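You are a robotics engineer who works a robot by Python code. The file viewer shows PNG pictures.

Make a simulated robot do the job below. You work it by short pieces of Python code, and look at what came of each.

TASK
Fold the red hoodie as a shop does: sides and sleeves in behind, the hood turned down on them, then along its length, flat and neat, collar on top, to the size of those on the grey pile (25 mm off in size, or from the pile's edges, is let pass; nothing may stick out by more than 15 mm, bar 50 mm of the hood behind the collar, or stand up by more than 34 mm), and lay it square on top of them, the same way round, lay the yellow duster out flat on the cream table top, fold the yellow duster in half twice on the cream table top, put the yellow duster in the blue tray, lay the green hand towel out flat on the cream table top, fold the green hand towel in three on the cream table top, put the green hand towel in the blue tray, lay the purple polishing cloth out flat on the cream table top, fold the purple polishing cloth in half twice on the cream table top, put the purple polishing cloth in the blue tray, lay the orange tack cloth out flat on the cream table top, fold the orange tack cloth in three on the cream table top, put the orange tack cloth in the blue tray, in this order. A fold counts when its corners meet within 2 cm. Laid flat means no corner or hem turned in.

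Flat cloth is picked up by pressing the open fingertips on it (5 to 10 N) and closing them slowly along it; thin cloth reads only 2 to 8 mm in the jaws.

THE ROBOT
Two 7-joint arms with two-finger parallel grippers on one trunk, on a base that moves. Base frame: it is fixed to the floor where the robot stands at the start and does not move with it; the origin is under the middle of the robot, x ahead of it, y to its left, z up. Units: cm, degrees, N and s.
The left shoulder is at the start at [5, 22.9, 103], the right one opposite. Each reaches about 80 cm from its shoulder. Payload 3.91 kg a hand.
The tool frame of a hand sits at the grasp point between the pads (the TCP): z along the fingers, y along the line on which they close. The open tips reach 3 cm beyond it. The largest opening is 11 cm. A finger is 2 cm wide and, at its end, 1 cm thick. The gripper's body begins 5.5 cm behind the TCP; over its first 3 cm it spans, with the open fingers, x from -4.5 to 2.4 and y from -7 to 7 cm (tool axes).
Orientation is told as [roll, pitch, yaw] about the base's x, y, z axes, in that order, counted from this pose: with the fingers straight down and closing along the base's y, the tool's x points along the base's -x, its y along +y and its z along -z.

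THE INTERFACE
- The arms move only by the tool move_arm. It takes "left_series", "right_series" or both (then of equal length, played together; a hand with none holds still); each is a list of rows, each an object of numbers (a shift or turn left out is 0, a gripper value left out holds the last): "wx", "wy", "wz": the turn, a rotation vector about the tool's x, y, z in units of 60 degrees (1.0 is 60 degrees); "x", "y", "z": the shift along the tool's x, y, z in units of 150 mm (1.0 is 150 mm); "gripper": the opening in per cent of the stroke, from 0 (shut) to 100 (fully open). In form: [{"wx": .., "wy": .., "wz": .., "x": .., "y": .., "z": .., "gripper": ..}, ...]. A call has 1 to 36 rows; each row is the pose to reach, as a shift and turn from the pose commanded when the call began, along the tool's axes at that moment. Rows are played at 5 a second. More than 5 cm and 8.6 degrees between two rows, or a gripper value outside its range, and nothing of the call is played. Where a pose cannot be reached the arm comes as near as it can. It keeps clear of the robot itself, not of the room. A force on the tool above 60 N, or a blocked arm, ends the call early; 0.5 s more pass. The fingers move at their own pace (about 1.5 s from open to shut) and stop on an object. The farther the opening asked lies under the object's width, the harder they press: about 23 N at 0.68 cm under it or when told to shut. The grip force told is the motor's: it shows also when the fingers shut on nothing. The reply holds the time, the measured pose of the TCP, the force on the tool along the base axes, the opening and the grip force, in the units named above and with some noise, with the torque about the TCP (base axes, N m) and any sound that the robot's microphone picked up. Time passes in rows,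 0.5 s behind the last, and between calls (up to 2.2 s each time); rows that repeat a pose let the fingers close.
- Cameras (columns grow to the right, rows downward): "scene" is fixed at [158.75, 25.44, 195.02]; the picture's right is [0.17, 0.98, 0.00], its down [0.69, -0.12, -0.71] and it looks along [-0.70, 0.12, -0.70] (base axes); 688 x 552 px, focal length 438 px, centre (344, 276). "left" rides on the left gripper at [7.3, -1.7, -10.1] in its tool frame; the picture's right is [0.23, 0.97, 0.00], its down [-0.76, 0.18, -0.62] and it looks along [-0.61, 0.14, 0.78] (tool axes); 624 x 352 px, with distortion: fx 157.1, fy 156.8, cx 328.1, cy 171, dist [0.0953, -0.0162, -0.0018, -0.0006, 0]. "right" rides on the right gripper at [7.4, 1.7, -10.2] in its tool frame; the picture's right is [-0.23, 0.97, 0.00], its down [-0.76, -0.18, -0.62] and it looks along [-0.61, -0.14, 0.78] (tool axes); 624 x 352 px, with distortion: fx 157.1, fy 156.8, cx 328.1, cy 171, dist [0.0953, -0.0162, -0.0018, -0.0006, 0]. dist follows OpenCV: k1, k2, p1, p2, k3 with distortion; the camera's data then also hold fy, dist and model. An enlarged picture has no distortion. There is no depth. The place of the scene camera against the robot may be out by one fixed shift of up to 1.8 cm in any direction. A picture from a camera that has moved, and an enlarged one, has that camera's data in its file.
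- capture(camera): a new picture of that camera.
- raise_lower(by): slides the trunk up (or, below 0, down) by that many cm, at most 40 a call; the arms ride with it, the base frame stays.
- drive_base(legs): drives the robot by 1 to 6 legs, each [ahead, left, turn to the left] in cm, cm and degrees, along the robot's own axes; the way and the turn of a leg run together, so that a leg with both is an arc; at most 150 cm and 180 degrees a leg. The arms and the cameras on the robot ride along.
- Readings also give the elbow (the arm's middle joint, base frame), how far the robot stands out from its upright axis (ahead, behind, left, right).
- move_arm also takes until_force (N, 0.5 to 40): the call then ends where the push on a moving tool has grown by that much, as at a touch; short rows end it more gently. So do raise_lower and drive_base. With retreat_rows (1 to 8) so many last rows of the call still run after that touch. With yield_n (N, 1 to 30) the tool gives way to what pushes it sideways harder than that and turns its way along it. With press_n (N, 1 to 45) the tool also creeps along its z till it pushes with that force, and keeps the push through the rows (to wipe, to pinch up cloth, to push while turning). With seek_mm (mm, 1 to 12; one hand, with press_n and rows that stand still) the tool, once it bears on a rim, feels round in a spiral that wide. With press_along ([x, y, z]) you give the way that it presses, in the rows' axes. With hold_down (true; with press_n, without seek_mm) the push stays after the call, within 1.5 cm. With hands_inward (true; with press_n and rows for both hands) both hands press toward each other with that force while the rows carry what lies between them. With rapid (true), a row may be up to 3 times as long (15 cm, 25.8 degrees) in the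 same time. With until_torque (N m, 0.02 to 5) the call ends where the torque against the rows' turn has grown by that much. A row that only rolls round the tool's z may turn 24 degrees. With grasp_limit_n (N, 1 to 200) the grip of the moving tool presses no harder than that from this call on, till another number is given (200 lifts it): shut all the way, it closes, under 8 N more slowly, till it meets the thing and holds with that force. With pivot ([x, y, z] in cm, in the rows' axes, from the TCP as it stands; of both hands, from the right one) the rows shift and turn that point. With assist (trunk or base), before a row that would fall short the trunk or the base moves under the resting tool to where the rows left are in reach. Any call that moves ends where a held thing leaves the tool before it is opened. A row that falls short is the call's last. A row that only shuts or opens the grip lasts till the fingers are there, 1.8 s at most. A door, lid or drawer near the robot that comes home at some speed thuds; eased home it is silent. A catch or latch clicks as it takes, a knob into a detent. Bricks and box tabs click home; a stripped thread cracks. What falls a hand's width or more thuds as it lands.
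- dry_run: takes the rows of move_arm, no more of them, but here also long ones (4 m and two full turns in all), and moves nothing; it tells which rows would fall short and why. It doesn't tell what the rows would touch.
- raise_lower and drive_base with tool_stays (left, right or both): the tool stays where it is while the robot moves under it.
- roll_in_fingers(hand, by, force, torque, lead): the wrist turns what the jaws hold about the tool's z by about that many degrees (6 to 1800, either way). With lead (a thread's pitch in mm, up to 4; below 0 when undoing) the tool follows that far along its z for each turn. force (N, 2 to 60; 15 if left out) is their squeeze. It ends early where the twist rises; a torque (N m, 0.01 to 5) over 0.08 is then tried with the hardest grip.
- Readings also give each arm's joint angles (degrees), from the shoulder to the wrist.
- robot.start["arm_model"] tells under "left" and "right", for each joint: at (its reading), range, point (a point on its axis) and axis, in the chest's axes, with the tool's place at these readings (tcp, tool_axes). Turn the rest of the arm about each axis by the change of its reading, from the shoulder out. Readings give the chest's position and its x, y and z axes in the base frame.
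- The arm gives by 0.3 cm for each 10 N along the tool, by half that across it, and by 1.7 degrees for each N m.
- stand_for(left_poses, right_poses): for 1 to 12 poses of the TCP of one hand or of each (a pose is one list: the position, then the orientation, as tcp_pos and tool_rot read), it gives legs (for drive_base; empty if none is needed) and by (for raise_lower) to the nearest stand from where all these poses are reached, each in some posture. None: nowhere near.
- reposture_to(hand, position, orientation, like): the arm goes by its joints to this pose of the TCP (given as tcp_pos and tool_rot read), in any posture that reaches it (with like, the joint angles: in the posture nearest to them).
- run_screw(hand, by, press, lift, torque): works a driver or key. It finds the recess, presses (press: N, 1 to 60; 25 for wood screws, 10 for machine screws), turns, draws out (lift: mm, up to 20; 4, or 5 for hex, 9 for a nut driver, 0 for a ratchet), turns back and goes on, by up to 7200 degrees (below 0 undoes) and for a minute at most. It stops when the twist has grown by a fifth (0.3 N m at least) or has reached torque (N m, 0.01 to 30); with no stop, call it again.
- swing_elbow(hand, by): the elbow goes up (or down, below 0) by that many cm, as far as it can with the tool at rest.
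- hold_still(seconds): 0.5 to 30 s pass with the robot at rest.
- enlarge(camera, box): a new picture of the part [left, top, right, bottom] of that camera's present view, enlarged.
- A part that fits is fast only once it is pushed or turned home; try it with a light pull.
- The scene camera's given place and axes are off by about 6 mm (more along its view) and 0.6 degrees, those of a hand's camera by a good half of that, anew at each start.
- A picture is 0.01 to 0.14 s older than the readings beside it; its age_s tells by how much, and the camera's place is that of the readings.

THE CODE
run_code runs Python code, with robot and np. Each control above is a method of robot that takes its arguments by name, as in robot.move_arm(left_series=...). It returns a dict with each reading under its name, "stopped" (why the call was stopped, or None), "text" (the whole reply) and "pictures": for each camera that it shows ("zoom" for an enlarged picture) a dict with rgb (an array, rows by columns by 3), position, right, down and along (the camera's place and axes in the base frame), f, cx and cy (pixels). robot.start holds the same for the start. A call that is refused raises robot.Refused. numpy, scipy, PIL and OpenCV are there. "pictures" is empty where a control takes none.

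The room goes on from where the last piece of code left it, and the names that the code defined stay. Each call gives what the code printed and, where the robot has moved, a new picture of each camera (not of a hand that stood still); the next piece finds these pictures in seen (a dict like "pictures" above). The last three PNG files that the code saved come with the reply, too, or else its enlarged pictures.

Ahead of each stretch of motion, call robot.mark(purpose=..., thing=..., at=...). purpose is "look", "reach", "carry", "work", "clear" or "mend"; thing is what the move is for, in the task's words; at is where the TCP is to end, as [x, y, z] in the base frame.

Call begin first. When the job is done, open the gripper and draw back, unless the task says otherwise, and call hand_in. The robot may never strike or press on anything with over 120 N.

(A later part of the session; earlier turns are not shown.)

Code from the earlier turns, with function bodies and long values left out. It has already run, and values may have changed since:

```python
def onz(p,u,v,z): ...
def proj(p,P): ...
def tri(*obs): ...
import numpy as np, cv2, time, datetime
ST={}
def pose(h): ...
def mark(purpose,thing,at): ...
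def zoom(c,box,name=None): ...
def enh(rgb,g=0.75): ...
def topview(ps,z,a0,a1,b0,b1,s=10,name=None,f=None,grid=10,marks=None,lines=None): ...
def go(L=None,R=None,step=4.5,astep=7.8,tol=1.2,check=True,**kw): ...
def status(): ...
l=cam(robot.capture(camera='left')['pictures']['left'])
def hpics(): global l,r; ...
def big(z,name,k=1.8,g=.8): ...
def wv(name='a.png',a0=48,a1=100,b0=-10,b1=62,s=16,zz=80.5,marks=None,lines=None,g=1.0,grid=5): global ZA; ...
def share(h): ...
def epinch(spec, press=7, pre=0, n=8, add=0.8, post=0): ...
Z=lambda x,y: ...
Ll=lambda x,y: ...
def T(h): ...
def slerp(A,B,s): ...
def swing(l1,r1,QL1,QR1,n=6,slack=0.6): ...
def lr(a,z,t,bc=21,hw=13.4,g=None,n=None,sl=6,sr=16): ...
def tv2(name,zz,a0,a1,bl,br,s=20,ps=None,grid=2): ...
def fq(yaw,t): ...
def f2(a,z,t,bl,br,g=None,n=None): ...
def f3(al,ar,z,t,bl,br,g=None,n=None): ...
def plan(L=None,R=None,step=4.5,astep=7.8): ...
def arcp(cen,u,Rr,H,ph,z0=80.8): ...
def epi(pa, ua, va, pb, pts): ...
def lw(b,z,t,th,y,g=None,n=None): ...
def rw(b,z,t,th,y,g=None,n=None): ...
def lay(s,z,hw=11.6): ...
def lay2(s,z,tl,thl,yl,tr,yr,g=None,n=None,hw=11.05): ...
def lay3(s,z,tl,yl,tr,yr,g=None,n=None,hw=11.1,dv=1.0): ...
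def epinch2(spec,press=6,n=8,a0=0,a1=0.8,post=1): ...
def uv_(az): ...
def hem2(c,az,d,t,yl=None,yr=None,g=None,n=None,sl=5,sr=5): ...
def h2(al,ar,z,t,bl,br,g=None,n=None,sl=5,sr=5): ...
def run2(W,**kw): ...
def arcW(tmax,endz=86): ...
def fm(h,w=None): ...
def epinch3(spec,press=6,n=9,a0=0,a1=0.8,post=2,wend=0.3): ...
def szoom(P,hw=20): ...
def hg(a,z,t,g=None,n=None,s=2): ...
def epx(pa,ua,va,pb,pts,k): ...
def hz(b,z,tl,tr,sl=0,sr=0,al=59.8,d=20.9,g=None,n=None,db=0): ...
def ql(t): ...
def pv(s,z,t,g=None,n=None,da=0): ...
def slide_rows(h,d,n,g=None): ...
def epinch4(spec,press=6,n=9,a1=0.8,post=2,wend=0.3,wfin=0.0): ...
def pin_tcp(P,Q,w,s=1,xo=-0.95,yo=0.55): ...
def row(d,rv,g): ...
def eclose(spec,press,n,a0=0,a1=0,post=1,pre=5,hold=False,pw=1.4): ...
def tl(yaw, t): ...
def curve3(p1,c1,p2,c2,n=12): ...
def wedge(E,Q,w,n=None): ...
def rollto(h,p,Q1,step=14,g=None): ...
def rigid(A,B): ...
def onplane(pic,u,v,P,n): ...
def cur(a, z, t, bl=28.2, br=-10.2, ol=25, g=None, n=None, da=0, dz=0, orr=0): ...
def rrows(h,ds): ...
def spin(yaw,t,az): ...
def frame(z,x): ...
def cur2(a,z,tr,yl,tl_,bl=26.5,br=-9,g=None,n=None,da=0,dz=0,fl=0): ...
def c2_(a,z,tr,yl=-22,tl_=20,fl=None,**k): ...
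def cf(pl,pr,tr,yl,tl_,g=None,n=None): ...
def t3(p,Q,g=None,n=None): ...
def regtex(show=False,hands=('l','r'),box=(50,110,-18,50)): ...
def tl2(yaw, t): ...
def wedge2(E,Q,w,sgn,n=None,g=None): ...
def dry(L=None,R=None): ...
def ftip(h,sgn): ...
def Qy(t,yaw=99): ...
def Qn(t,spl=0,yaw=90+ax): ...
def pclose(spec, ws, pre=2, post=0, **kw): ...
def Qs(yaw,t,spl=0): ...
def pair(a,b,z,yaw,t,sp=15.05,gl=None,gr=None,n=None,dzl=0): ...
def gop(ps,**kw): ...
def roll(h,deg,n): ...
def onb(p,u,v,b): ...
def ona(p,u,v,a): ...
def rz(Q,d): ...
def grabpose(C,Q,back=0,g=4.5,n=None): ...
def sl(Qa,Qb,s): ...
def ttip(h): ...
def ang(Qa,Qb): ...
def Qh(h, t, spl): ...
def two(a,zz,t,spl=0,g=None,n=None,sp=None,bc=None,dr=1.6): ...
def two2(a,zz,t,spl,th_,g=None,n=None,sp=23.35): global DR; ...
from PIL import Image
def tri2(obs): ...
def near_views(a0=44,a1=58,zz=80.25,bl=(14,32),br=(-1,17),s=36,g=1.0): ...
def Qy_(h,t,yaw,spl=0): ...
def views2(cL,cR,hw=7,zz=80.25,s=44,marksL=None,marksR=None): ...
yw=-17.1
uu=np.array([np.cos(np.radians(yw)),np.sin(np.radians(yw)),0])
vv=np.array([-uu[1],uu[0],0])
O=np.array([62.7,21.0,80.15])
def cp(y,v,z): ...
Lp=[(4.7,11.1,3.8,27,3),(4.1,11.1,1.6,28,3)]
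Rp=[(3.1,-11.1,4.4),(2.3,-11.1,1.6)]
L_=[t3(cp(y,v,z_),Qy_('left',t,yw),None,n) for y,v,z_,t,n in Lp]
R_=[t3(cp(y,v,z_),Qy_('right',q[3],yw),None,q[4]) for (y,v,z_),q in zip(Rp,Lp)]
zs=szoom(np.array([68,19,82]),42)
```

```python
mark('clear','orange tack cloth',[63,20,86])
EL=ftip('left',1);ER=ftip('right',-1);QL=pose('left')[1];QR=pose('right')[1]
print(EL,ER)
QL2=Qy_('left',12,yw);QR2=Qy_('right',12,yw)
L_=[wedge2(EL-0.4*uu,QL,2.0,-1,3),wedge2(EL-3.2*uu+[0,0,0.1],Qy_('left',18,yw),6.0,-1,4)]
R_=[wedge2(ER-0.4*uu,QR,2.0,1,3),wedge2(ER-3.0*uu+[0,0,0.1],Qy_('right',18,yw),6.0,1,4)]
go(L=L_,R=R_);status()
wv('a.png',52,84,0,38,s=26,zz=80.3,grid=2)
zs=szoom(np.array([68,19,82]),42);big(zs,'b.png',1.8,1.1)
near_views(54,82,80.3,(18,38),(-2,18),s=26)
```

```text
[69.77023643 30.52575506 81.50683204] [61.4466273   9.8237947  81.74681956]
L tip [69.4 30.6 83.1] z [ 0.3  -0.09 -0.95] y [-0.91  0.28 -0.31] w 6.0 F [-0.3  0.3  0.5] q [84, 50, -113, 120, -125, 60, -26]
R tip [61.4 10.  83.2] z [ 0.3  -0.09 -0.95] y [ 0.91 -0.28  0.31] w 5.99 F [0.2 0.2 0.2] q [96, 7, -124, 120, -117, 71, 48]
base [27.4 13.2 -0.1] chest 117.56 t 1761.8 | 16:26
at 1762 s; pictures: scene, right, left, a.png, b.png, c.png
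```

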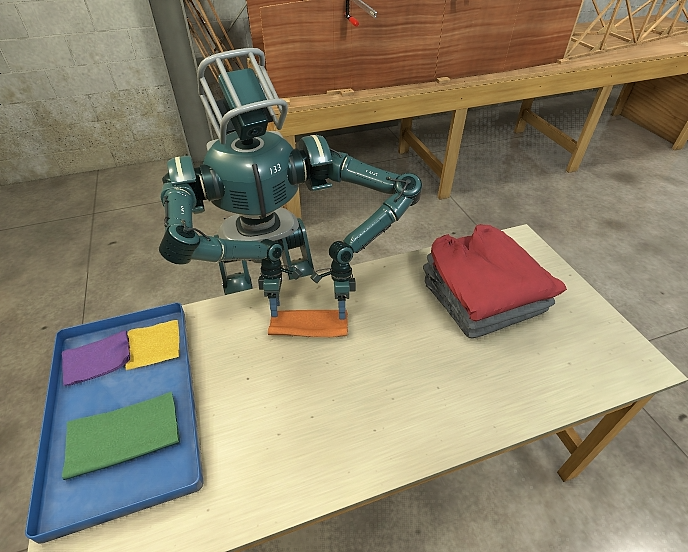

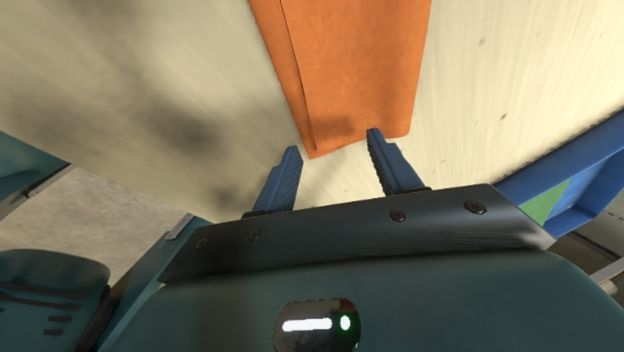

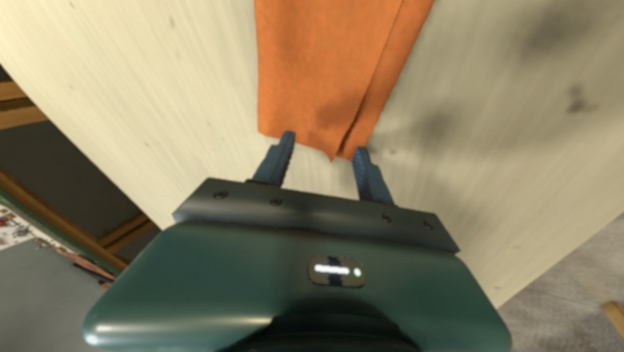

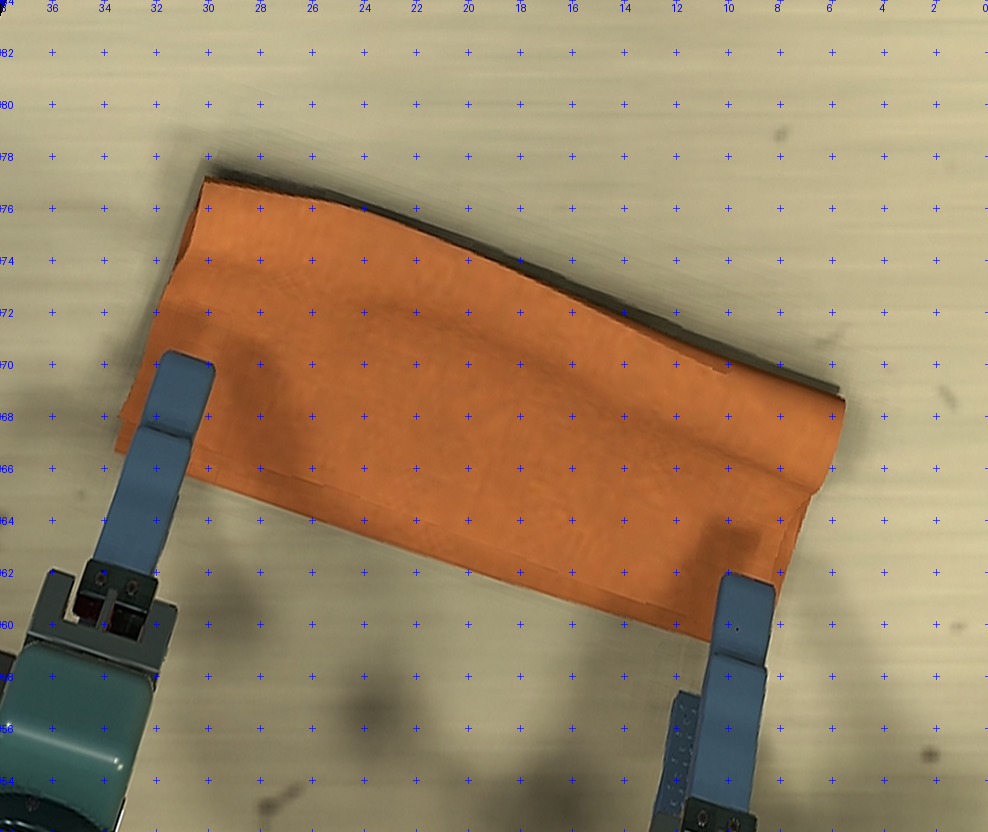

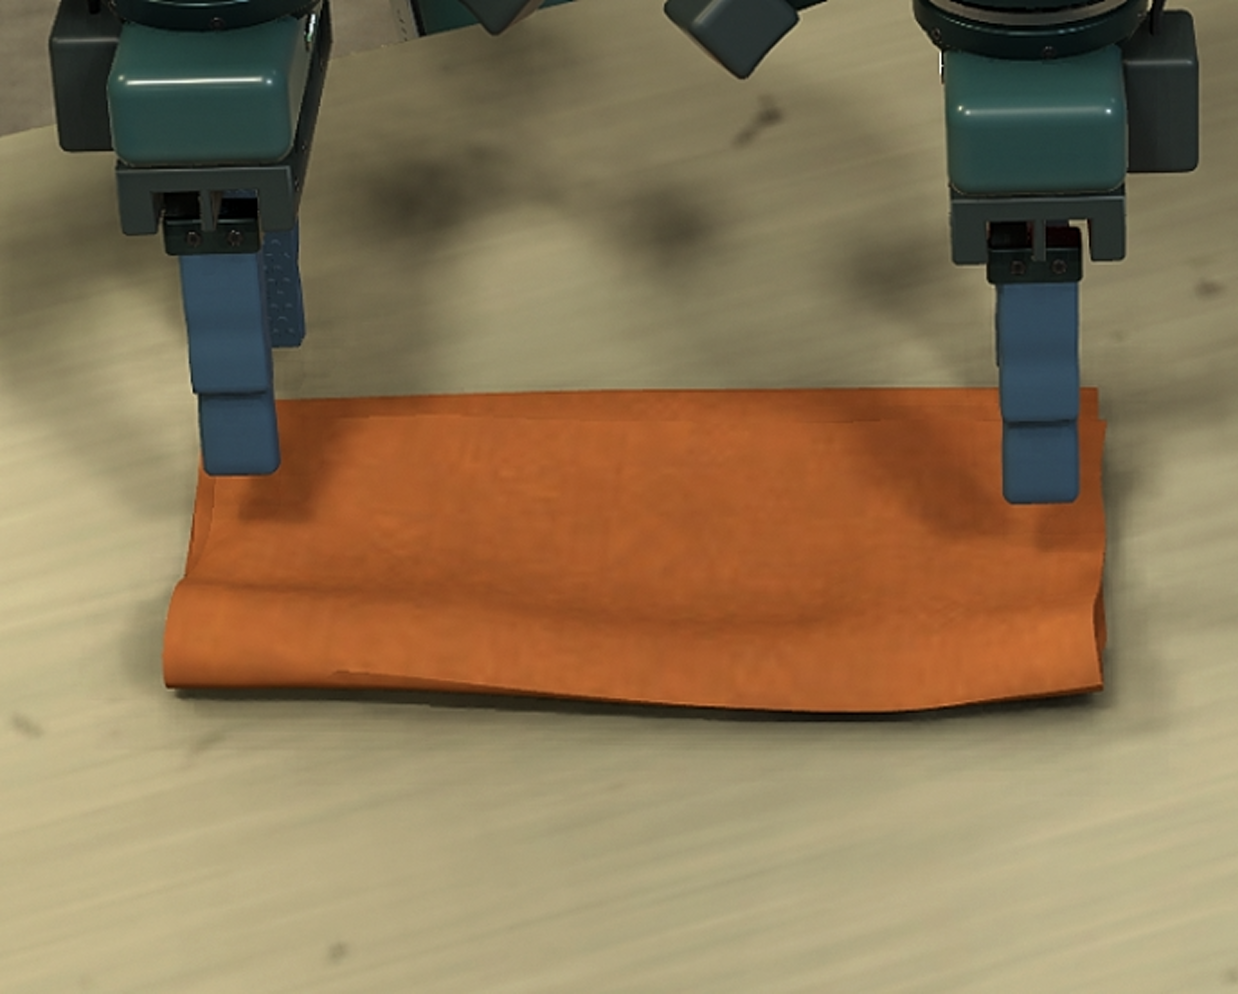

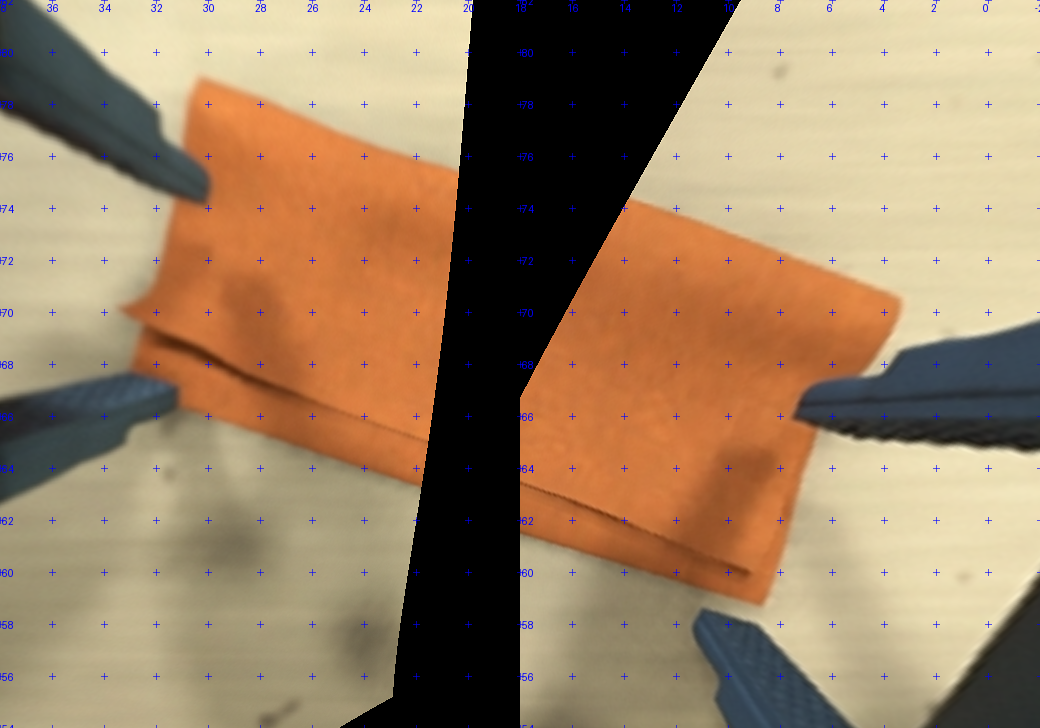

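```python
zl=zoom('left',[245,100,385,180]);zr=zoom('right',[285,100,425,180])
Image.fromarray(np.vstack([enh(zl['rgb'],1.0),enh(zr['rgb'],1.0)])).resize((936,1050)).save('c.png')
z1=szoom(np.array([71,31,80.8]),17);z2=szoom(np.array([64,8,80.8]),17)
Image.fromarray(np.hstack([enh(z2['rgb'],1.1),enh(z1['rgb'],1.1)])).save('a.png')
```

```text
at 1762 s; pictures: c.png, a.png
```

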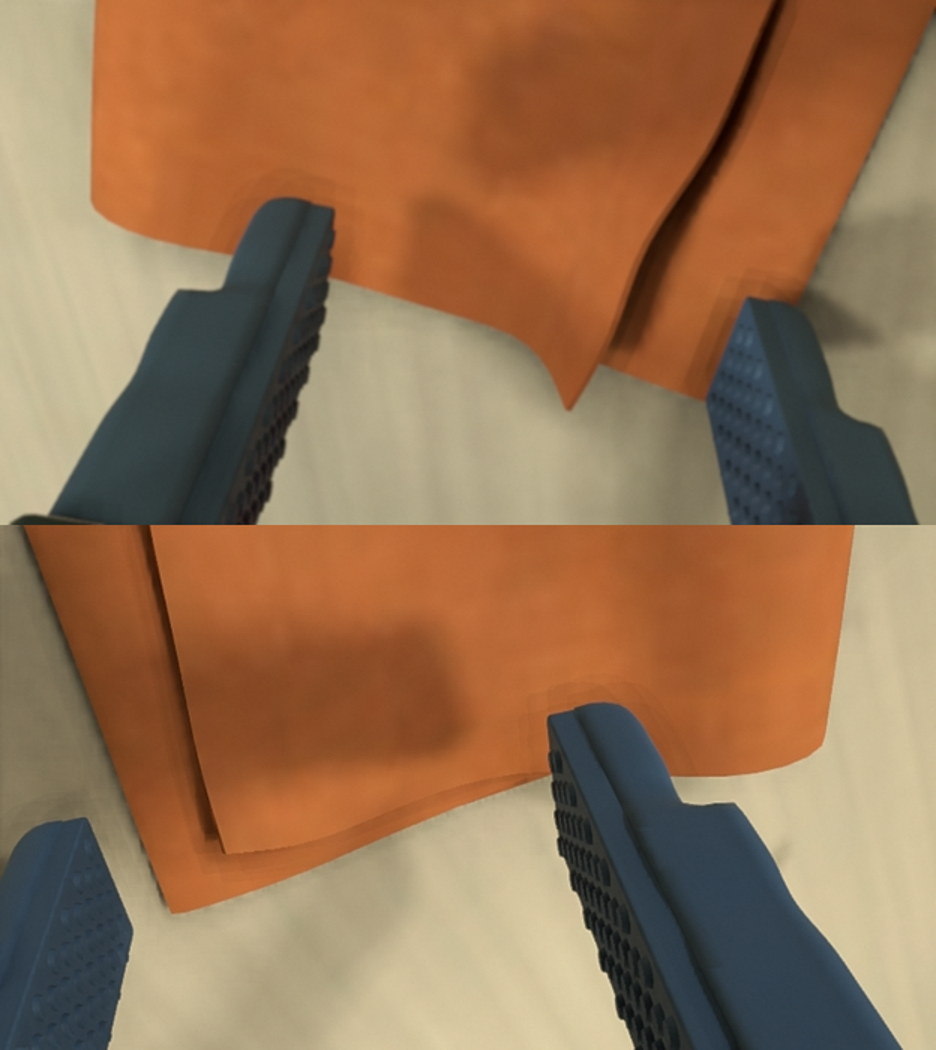

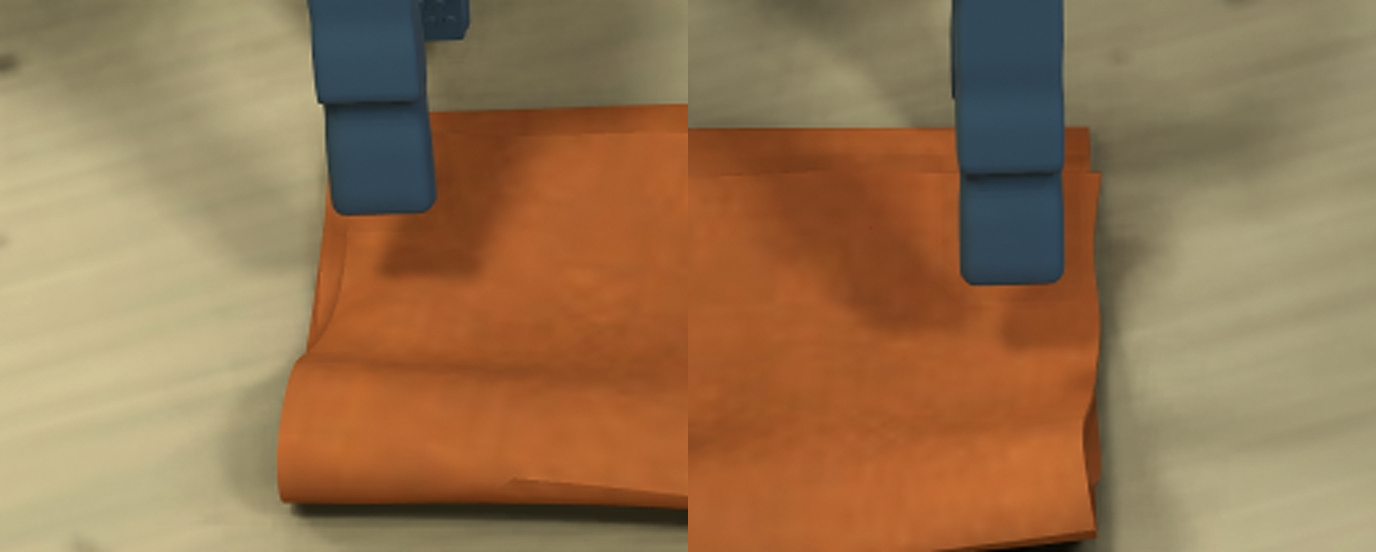

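```python
def loc(P): P=np.array(P)-O;return np.array([P@uu,P@vv,P[2]]).round(2)
P,e=tri((zl,570/1.5,410/1.5),(z1,1101-688,172));print('L hem2',loc(P),e)
print('L fold1 corner',loc(onz(z1,1089-688,127,80.35)))
print('R fold1 corner',loc(onz(zr,174/1.5,(912-525)/1.5,80.35)))
for z_ in(80.5,80.9,81.3):print('R hem2',loc(onz(zr,224/1.5,(853-525)/1.5,z_)))
P,e=tri((zl,93/1.5,205/1.5),(z1,1095-688,520));print('L loop',loc(P),e)
P,e=tri((zr,822/1.5,(742-525)/1.5),(z2,280,460));print('R loop',loc(P),e)
```

```text
L hem2 [ 3.04 13.23  1.82] [0.24, 0.24]
L fold1 corner [ 0.16 13.26  0.2 ]
R fold1 corner [ -0.15 -12.98   0.2 ]
R hem2 [  0.95 -12.16   0.35]
R hem2 [  0.91 -11.94   0.75]
R hem2 [  0.87 -11.72   1.15]
L loop [11.84 12.88  1.45] [0.07, 0.07]
R loop [ 10.85 -12.89   2.33] [0.13, 0.13]
at 1762 s; pictures: none, as the robot has not moved
```

```python
mark('work','orange tack cloth: stroke the top left corner flat',[68,31.5,83.5])
QL=Qy_('left',5,yw);E=cp(0.8,12.1,1.0)
go(L=[wedge2(E+[0,0,0.5],Qy_('left',11,yw),5.0,-1,2),wedge2(E,QL,4.2,-1,3)]);status()
zl=zoom('left',[270,100,400,180]);big(zl,'a.png',1.8,1.0)
hpics();topview([l],80.4,62,76,24,38,s=60,name='c.png',f=lambda x:enh(x,1.0),grid=1)
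p,Q=pose('left');w=ST['left_width']
for sg in(1,-1):
    c_=p+3*Q[:,2]+sg*Q[:,1]*w/2+1.0*Q[:,0];print(sg,c_.round(2),loc(c_),(proj(zl,c_)*1.8).round())
z1=szoom(np.array([69,30,80.8]),14);big(z1,'b.png',1.3,1.0)
```

```text
L tip [68.8 31.9 82. ] z [ 0.08 -0.03 -1.  ] y [-0.95  0.29 -0.09] w 4.18 F [ 0.1 -0.6  0.3] q [86, 46, -113, 111, -107, 64, -37]
R tip [61.1 10.1 83.2] z [ 0.3  -0.09 -0.95] y [ 0.91 -0.28  0.31] w 5.99 F [0.2 0.3 1.1] q [96, 7, -124, 120, -117, 71, 48]
base [27.4 13.2 -0.1] chest 117.61 t 1763.3 | 16:29
1 [66.59 31.57 81.28] [ 0.61 11.25  1.13] [718. 346.]
-1 [70.58 30.35 81.64] [ 4.78 11.25  1.49] [362. 270.]
at 1763 s; pictures: scene, left, a.png, c.png, b.png
```

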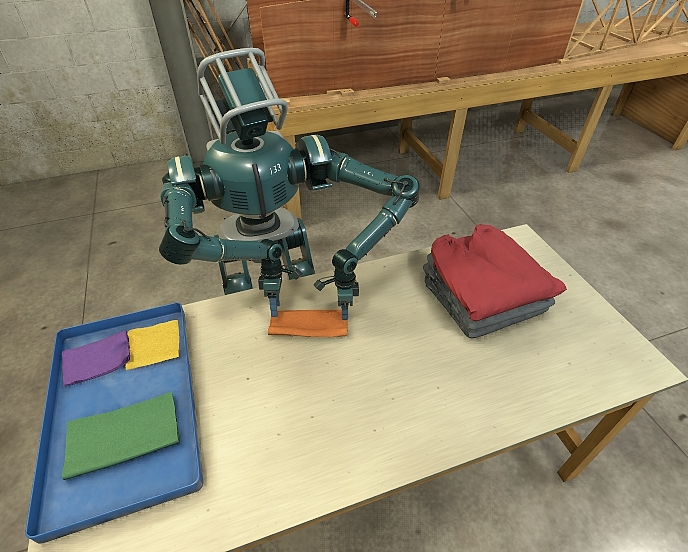

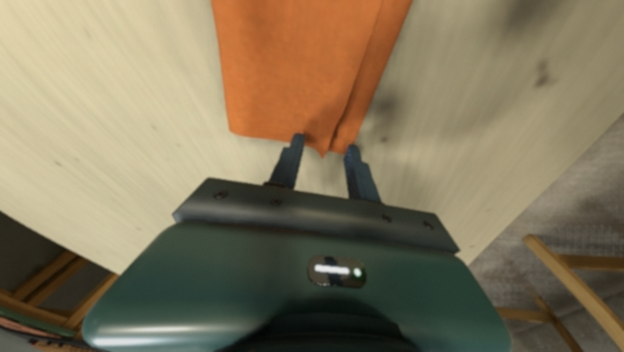

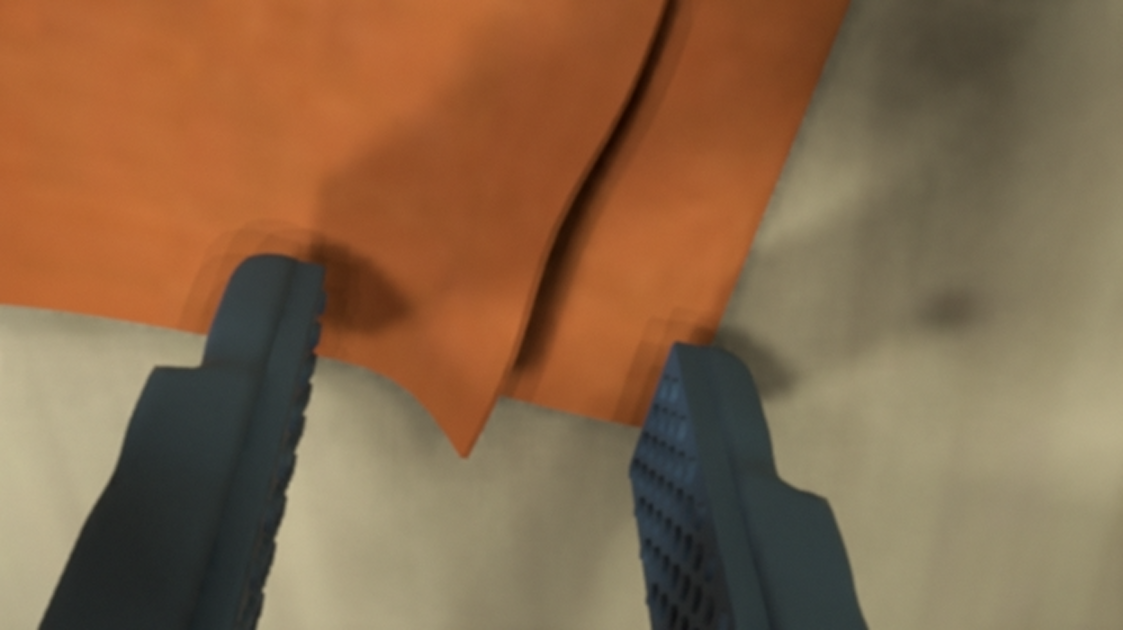

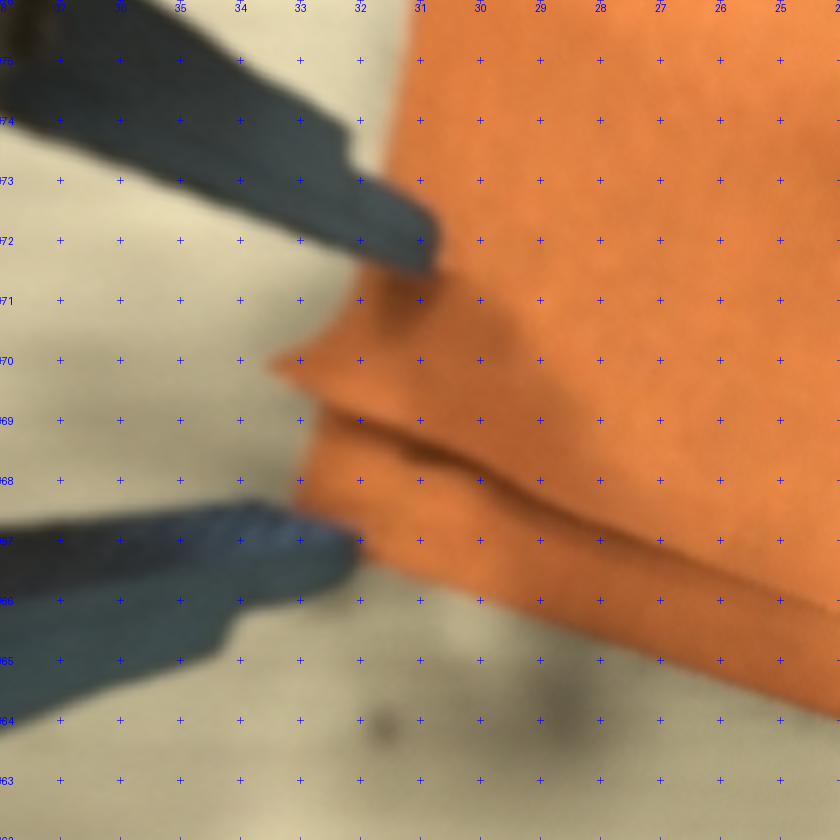

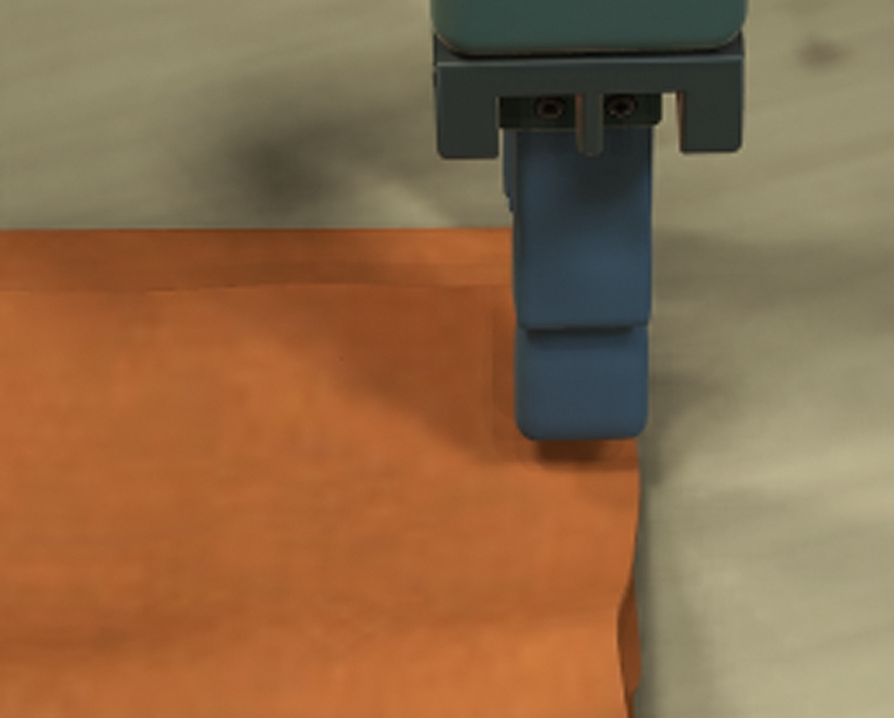

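```python
E=cp(-0.2,12.1,0.0);E[2]=80.25
go(L=[wedge2(E+[0,0,0.3],Qy_('left',5.5,yw),5.0,-1,2),wedge2(E,Qy_('left',5.5,yw),5.0,-1,2),wedge2(E,Qy_('left',7,yw),3.8,-1,3),wedge2(E,Qy_('left',9,yw),2.7,-1,3)]);status()
print(loc(ftip('left',1)),loc(ftip('left',-1)))
zl=zoom('left',[270,100,400,180]);big(zl,'a.png',1.5,1.0)
go(L=[wedge2(E+[0,0,-0.08],Qy_('left',5,yw),2.7,-1,2),wedge2(E+[0,0,-0.08],Qy_('left',5,yw),2.7,-1,3)],press_n=4);status()
print(loc(ftip('left',1)),loc(ftip('left',-1)),ST['left_moment'])
zl=zoom('left',[270,100,400,180]);big(zl,'b.png',1.5,1.0)
```

```text
L tip [67.2 32.2 80.9] z [ 0.15 -0.04 -0.99] y [-0.94  0.29 -0.16] w 2.71 F [-1.8  1.   2.6] q [84, 50, -115, 117, -116, 61, -32]
R tip [61.1 10.1 83.2] z [ 0.3  -0.09 -0.95] y [ 0.91 -0.28  0.31] w 5.99 F [-0.3 -0.1  0.1] q [96, 7, -124, 120, -117, 71, 48]
base [27.4 13.2 -0.1] chest 117.58 t 1766.1 | 16:30
[-0.22 12.07  0.  ] [ 2.46 12.06  0.43]
L tip [67.4 32.2 80.7] z [ 0.09 -0.03 -1.  ] y [-0.95  0.29 -0.09] w 2.71 F [-0.8 -0.9  4.1] q [85, 48, -114, 114, -110, 63, -35]
R tip [61.1 10.1 83.2] z [ 0.3  -0.09 -0.95] y [ 0.91 -0.28  0.31] w 5.99 F [-0.2 -0.3  0.3] q [96, 7, -124, 120, -117, 71, 48]
base [27.4 13.2 -0.1] chest 117.58 t 1767.3 | 16:30
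[-0.12 12.11 -0.05] [ 2.58 12.11  0.2 ] [-0.06, -0.05, -0.01]
at 1767 s; pictures: scene, left, a.png, b.png
```

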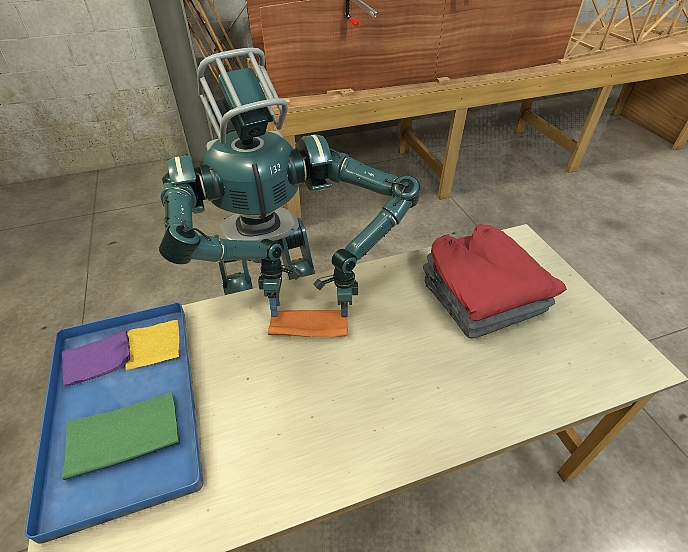

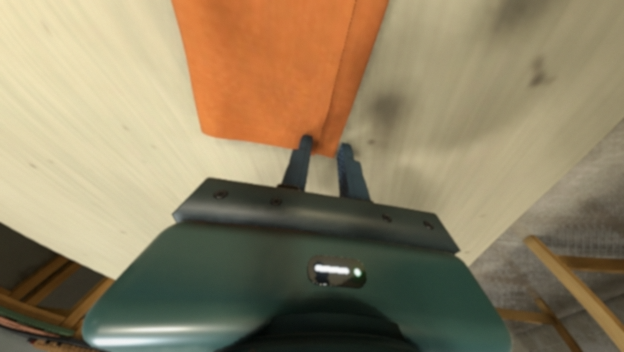

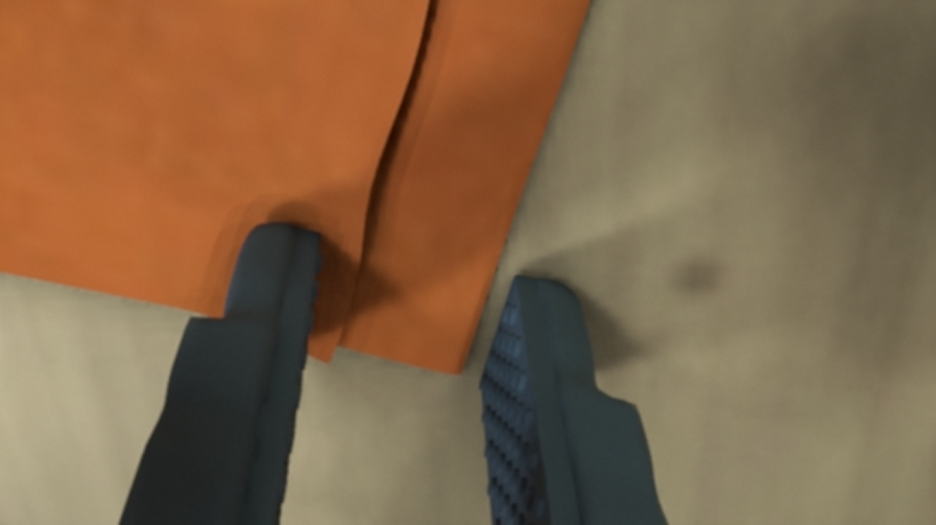

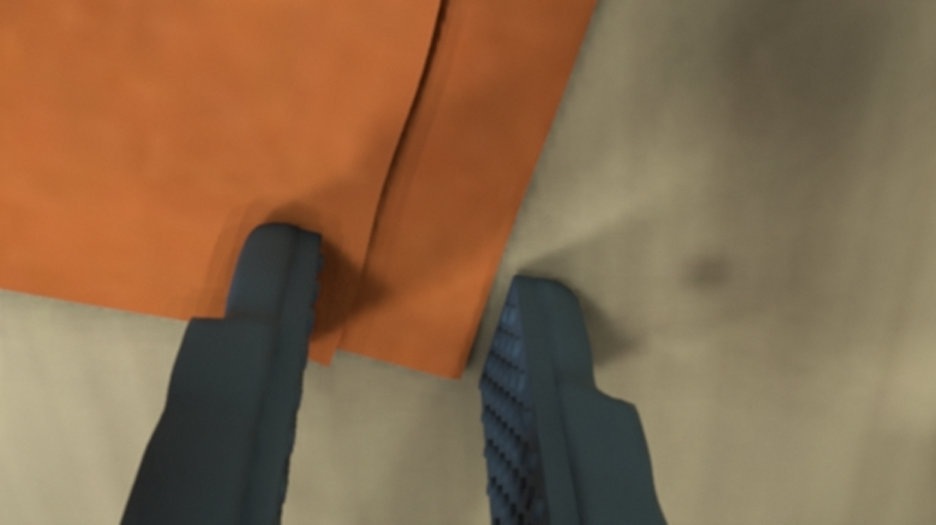

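```python
r_=eclose({'left':(2.7,1.3,-uu)},4,4,0,-1.2,post=2,pre=1,pw=1.0)
print(r_['stopped']);status();print(loc(ftip('left',1)),loc(ftip('left',-1)),ST['left_moment'])
zl=zoom('left',[200,20,400,180]);big(zl,'b.png',1.6,1.0)
zs=szoom(np.array([68,19,82]),42);big(zs,'a.png',1.8,1.1)
```

```text
None
L tip [66.7 32.3 80.8] z [ 0.11 -0.03 -0.99] y [-0.95  0.29 -0.11] w 1.35 F [ 0.6 -0.4  5.3] q [85, 49, -115, 116, -113, 63, -33]
R tip [61.1 10.1 83.2] z [ 0.3  -0.09 -0.95] y [ 0.91 -0.28  0.31] w 5.99 F [ 0.1  0.9 -0.4] q [96, 7, -124, 120, -117, 71, 48]
base [27.4 13.2 -0.2] chest 117.58 t 1769.7 | 16:31
[-0.09 12.02  0.12] [ 1.25 12.02  0.28] [-0.04, -0.06, 0.0]
at 1770 s; pictures: scene, left, b.png, a.png
```

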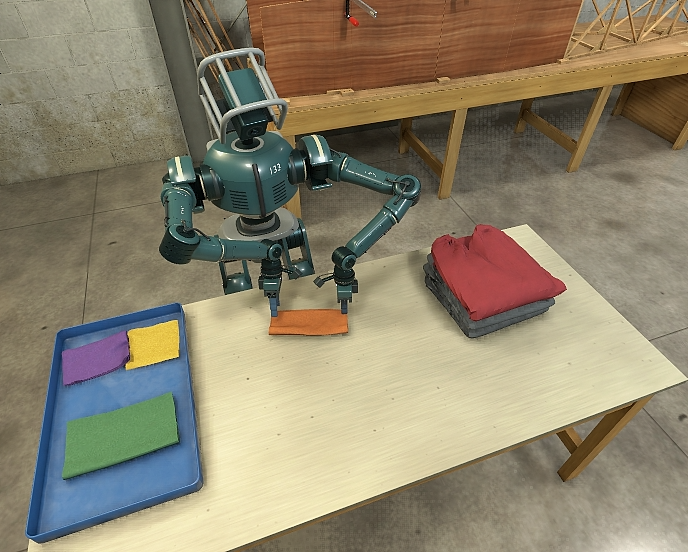

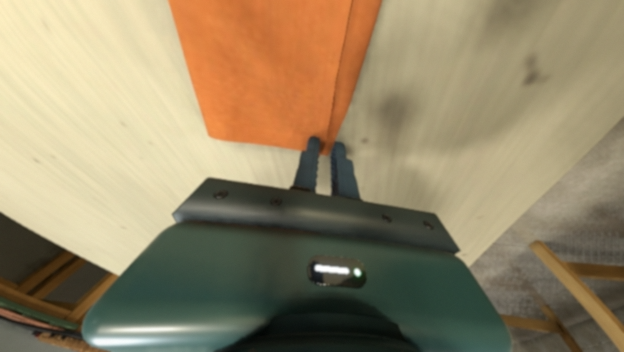

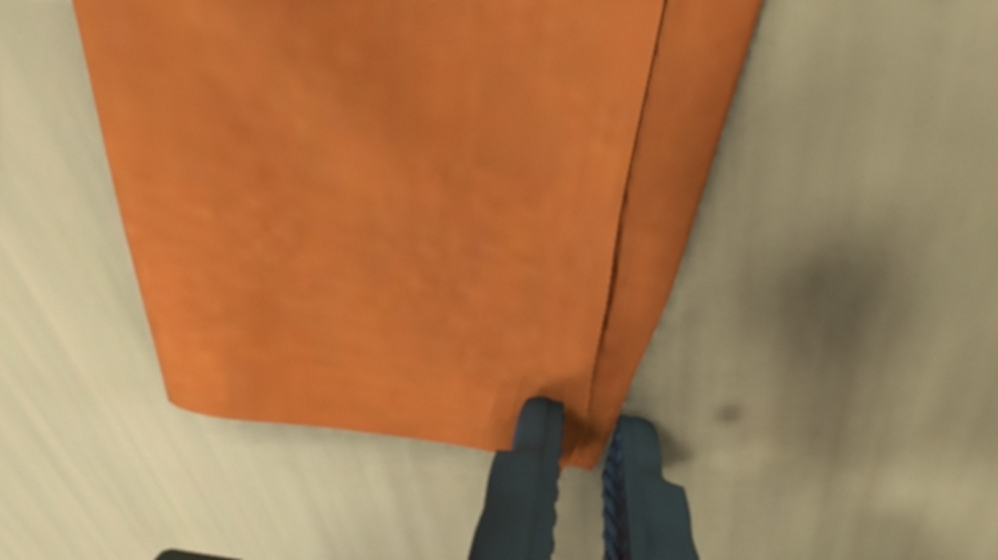

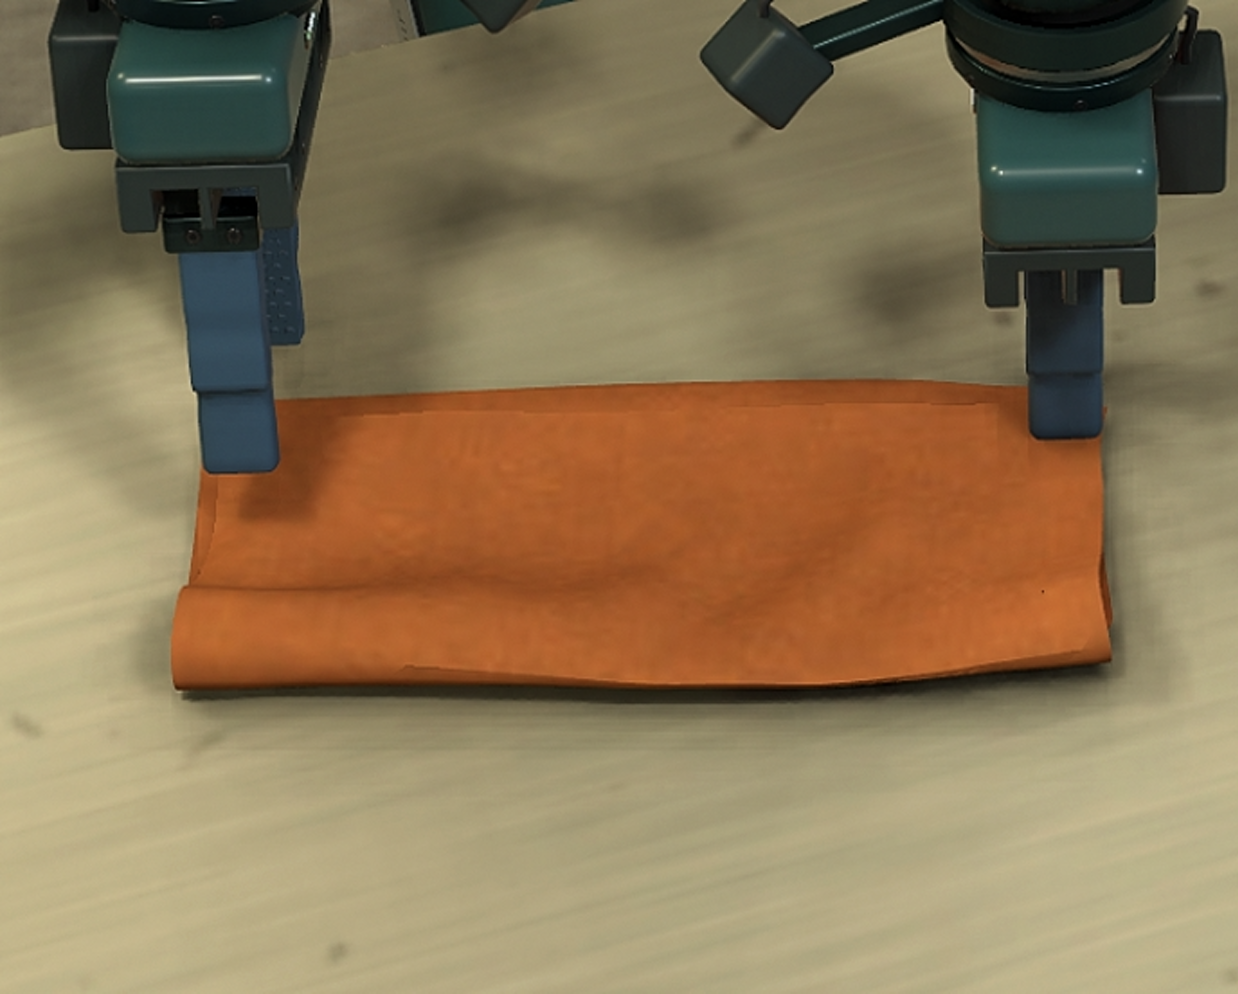

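```python
mark('clear','orange tack cloth',[67,32,88])
tl_=ttip('left');tr_=ttip('right')
go(L=[t3(tl_+[0,0,1.2],Qy_('left',6,yw),1.5,2),t3(cp(1.5,11.2,5.5),Qy_('left',3,yw),4.0,3)],R=[t3(tr_+[0,0,0.8],Qy_('right',14,yw),None,2),t3(cp(1.5,-11.2,5.5),Qy_('right',3,yw),4.0,3)]);status()
def meas():
    global zl,zr,zs
    zl=zoom('left',[230,60,400,170]);zr=zoom('right',[260,60,430,170])
    Image.fromarray(np.vstack([enh(zl['rgb'],1.0),enh(zr['rgb'],1.0)])).resize((936,1050)).save('c.png')
    zs=szoom(np.array([68,19,82]),42);big(zs,'a.png',1.8,1.1)
meas()
```

```text
L tip [67.3 31.4 85.9] z [ 0.04 -0.02 -1.  ] y [-0.95  0.29 -0.05] w 3.98 F [-0.2  0.7 -0.2] q [90, 48, -110, 116, -101, 70, -37]
R tip [60.9  9.8 86. ] z [ 0.05 -0.02 -1.  ] y [ 0.96 -0.29  0.06] w 4.01 F [-0.2  0.6  0.1] q [98, 16, -118, 117, -98, 66, 28]
base [27.4 13.2 -0.1] chest 117.57 t 1771.2 | 16:31
at 1771 s; pictures: scene, right, left, c.png, a.png
```

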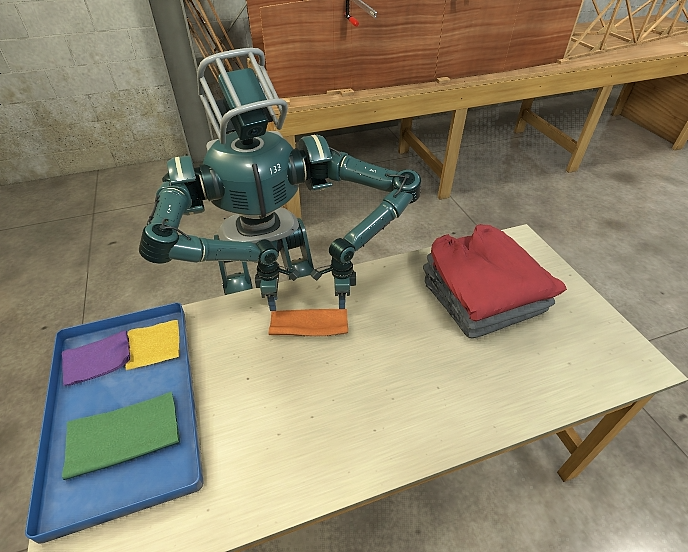

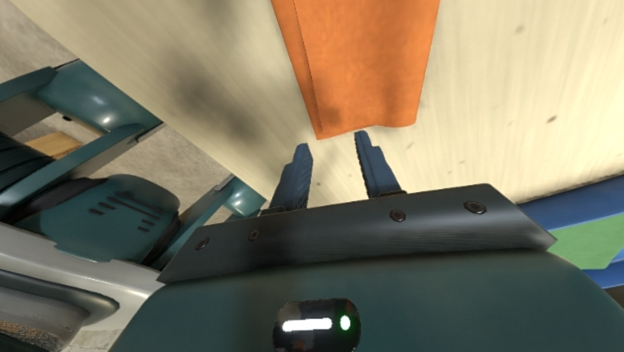

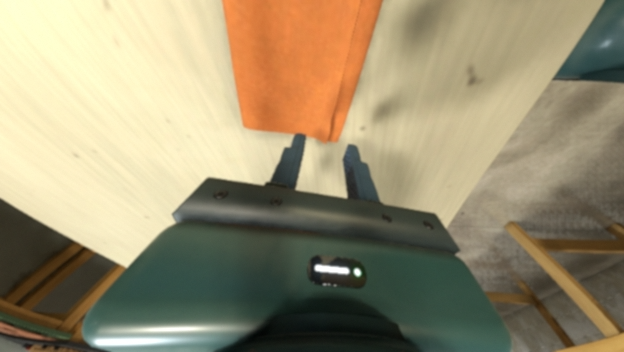

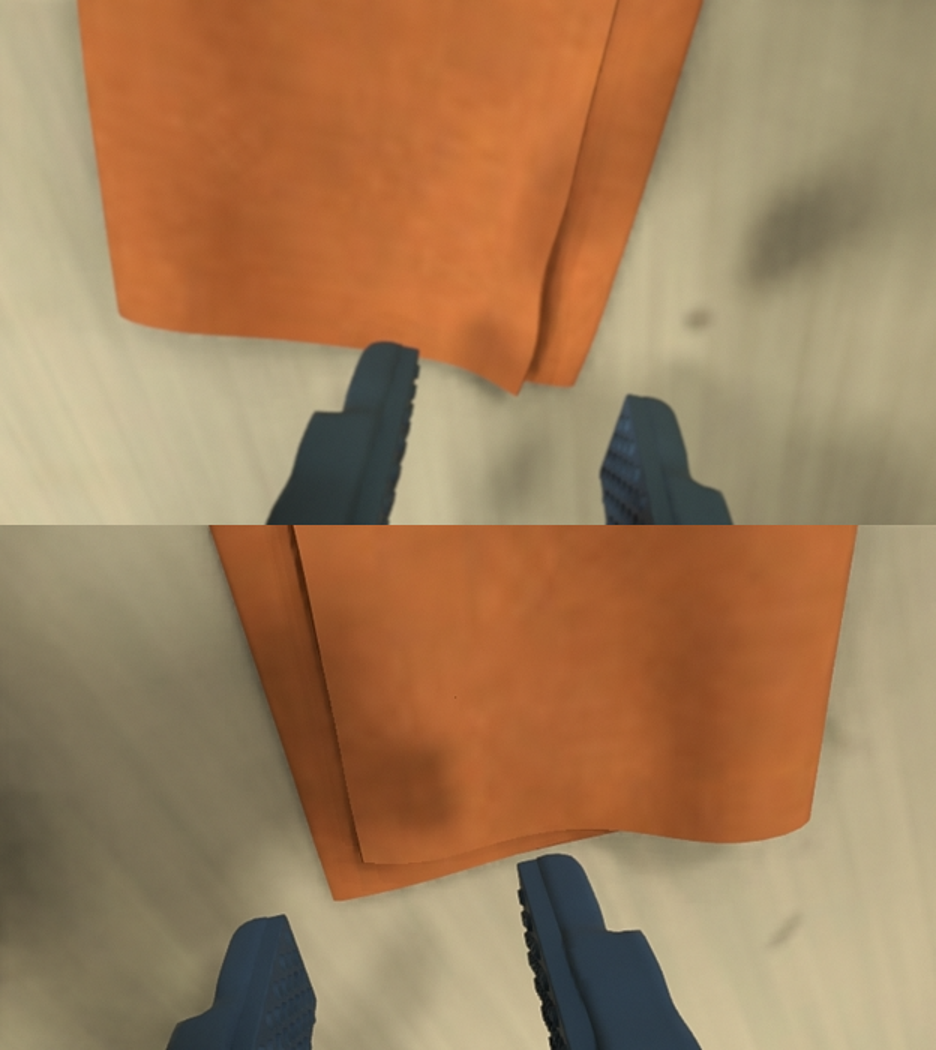

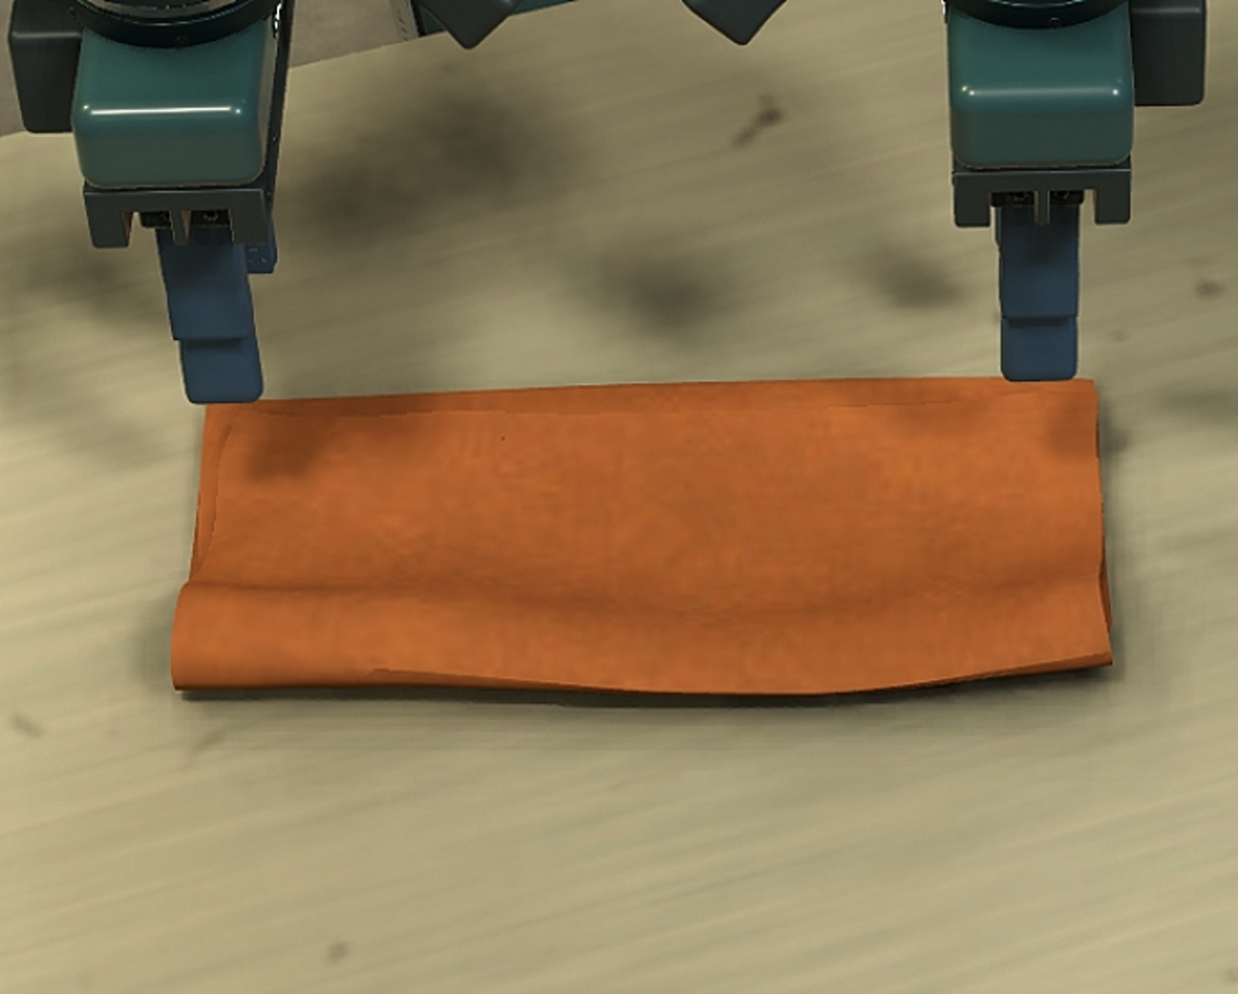

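```python
z1=szoom(np.array([70,31.5,80.8]),15);z2=szoom(np.array([62,8.5,80.8]),15)
Image.fromarray(np.hstack([enh(z2['rgb'],1.2),enh(z1['rgb'],1.2)])).save('a.png')
for nm,c_,h2,f1 in(('L',zl,(516,394),(574,386)),('R',zr,(364,862-525),(335,900-525))):
    F1=onz(c_,f1[0]/1.5,f1[1]/1.5,80.3);print(nm,'fold corner',loc(F1))
    for z_ in(80.5,80.9,81.3):
        H=onz(c_,h2[0]/1.5,h2[1]/1.5,z_);print('  hem',loc(H),round(np.linalg.norm(H-F1),2),(proj(z1 if nm=='L' else z2,H)-proj(z1 if nm=='L' else z2,F1)).round())
```

```text
L fold corner [ 0.   12.91  0.15]
  hem [ 1.41 13.4   0.35] 1.5 [25. 43.]
  hem [ 1.43 13.19  0.75] 1.57 [16. 32.]
  hem [ 1.46 12.98  1.15] 1.76 [ 6. 20.]
R fold corner [ -0.08 -12.95   0.15]
  hem [  0.92 -12.04   0.35] 1.37 [38. 28.]
  hem [  0.95 -11.86   0.75] 1.62 [44. 17.]
  hem [  0.98 -11.69   1.15] 1.93 [50.  6.]
at 1771 s; pictures: a.png
```

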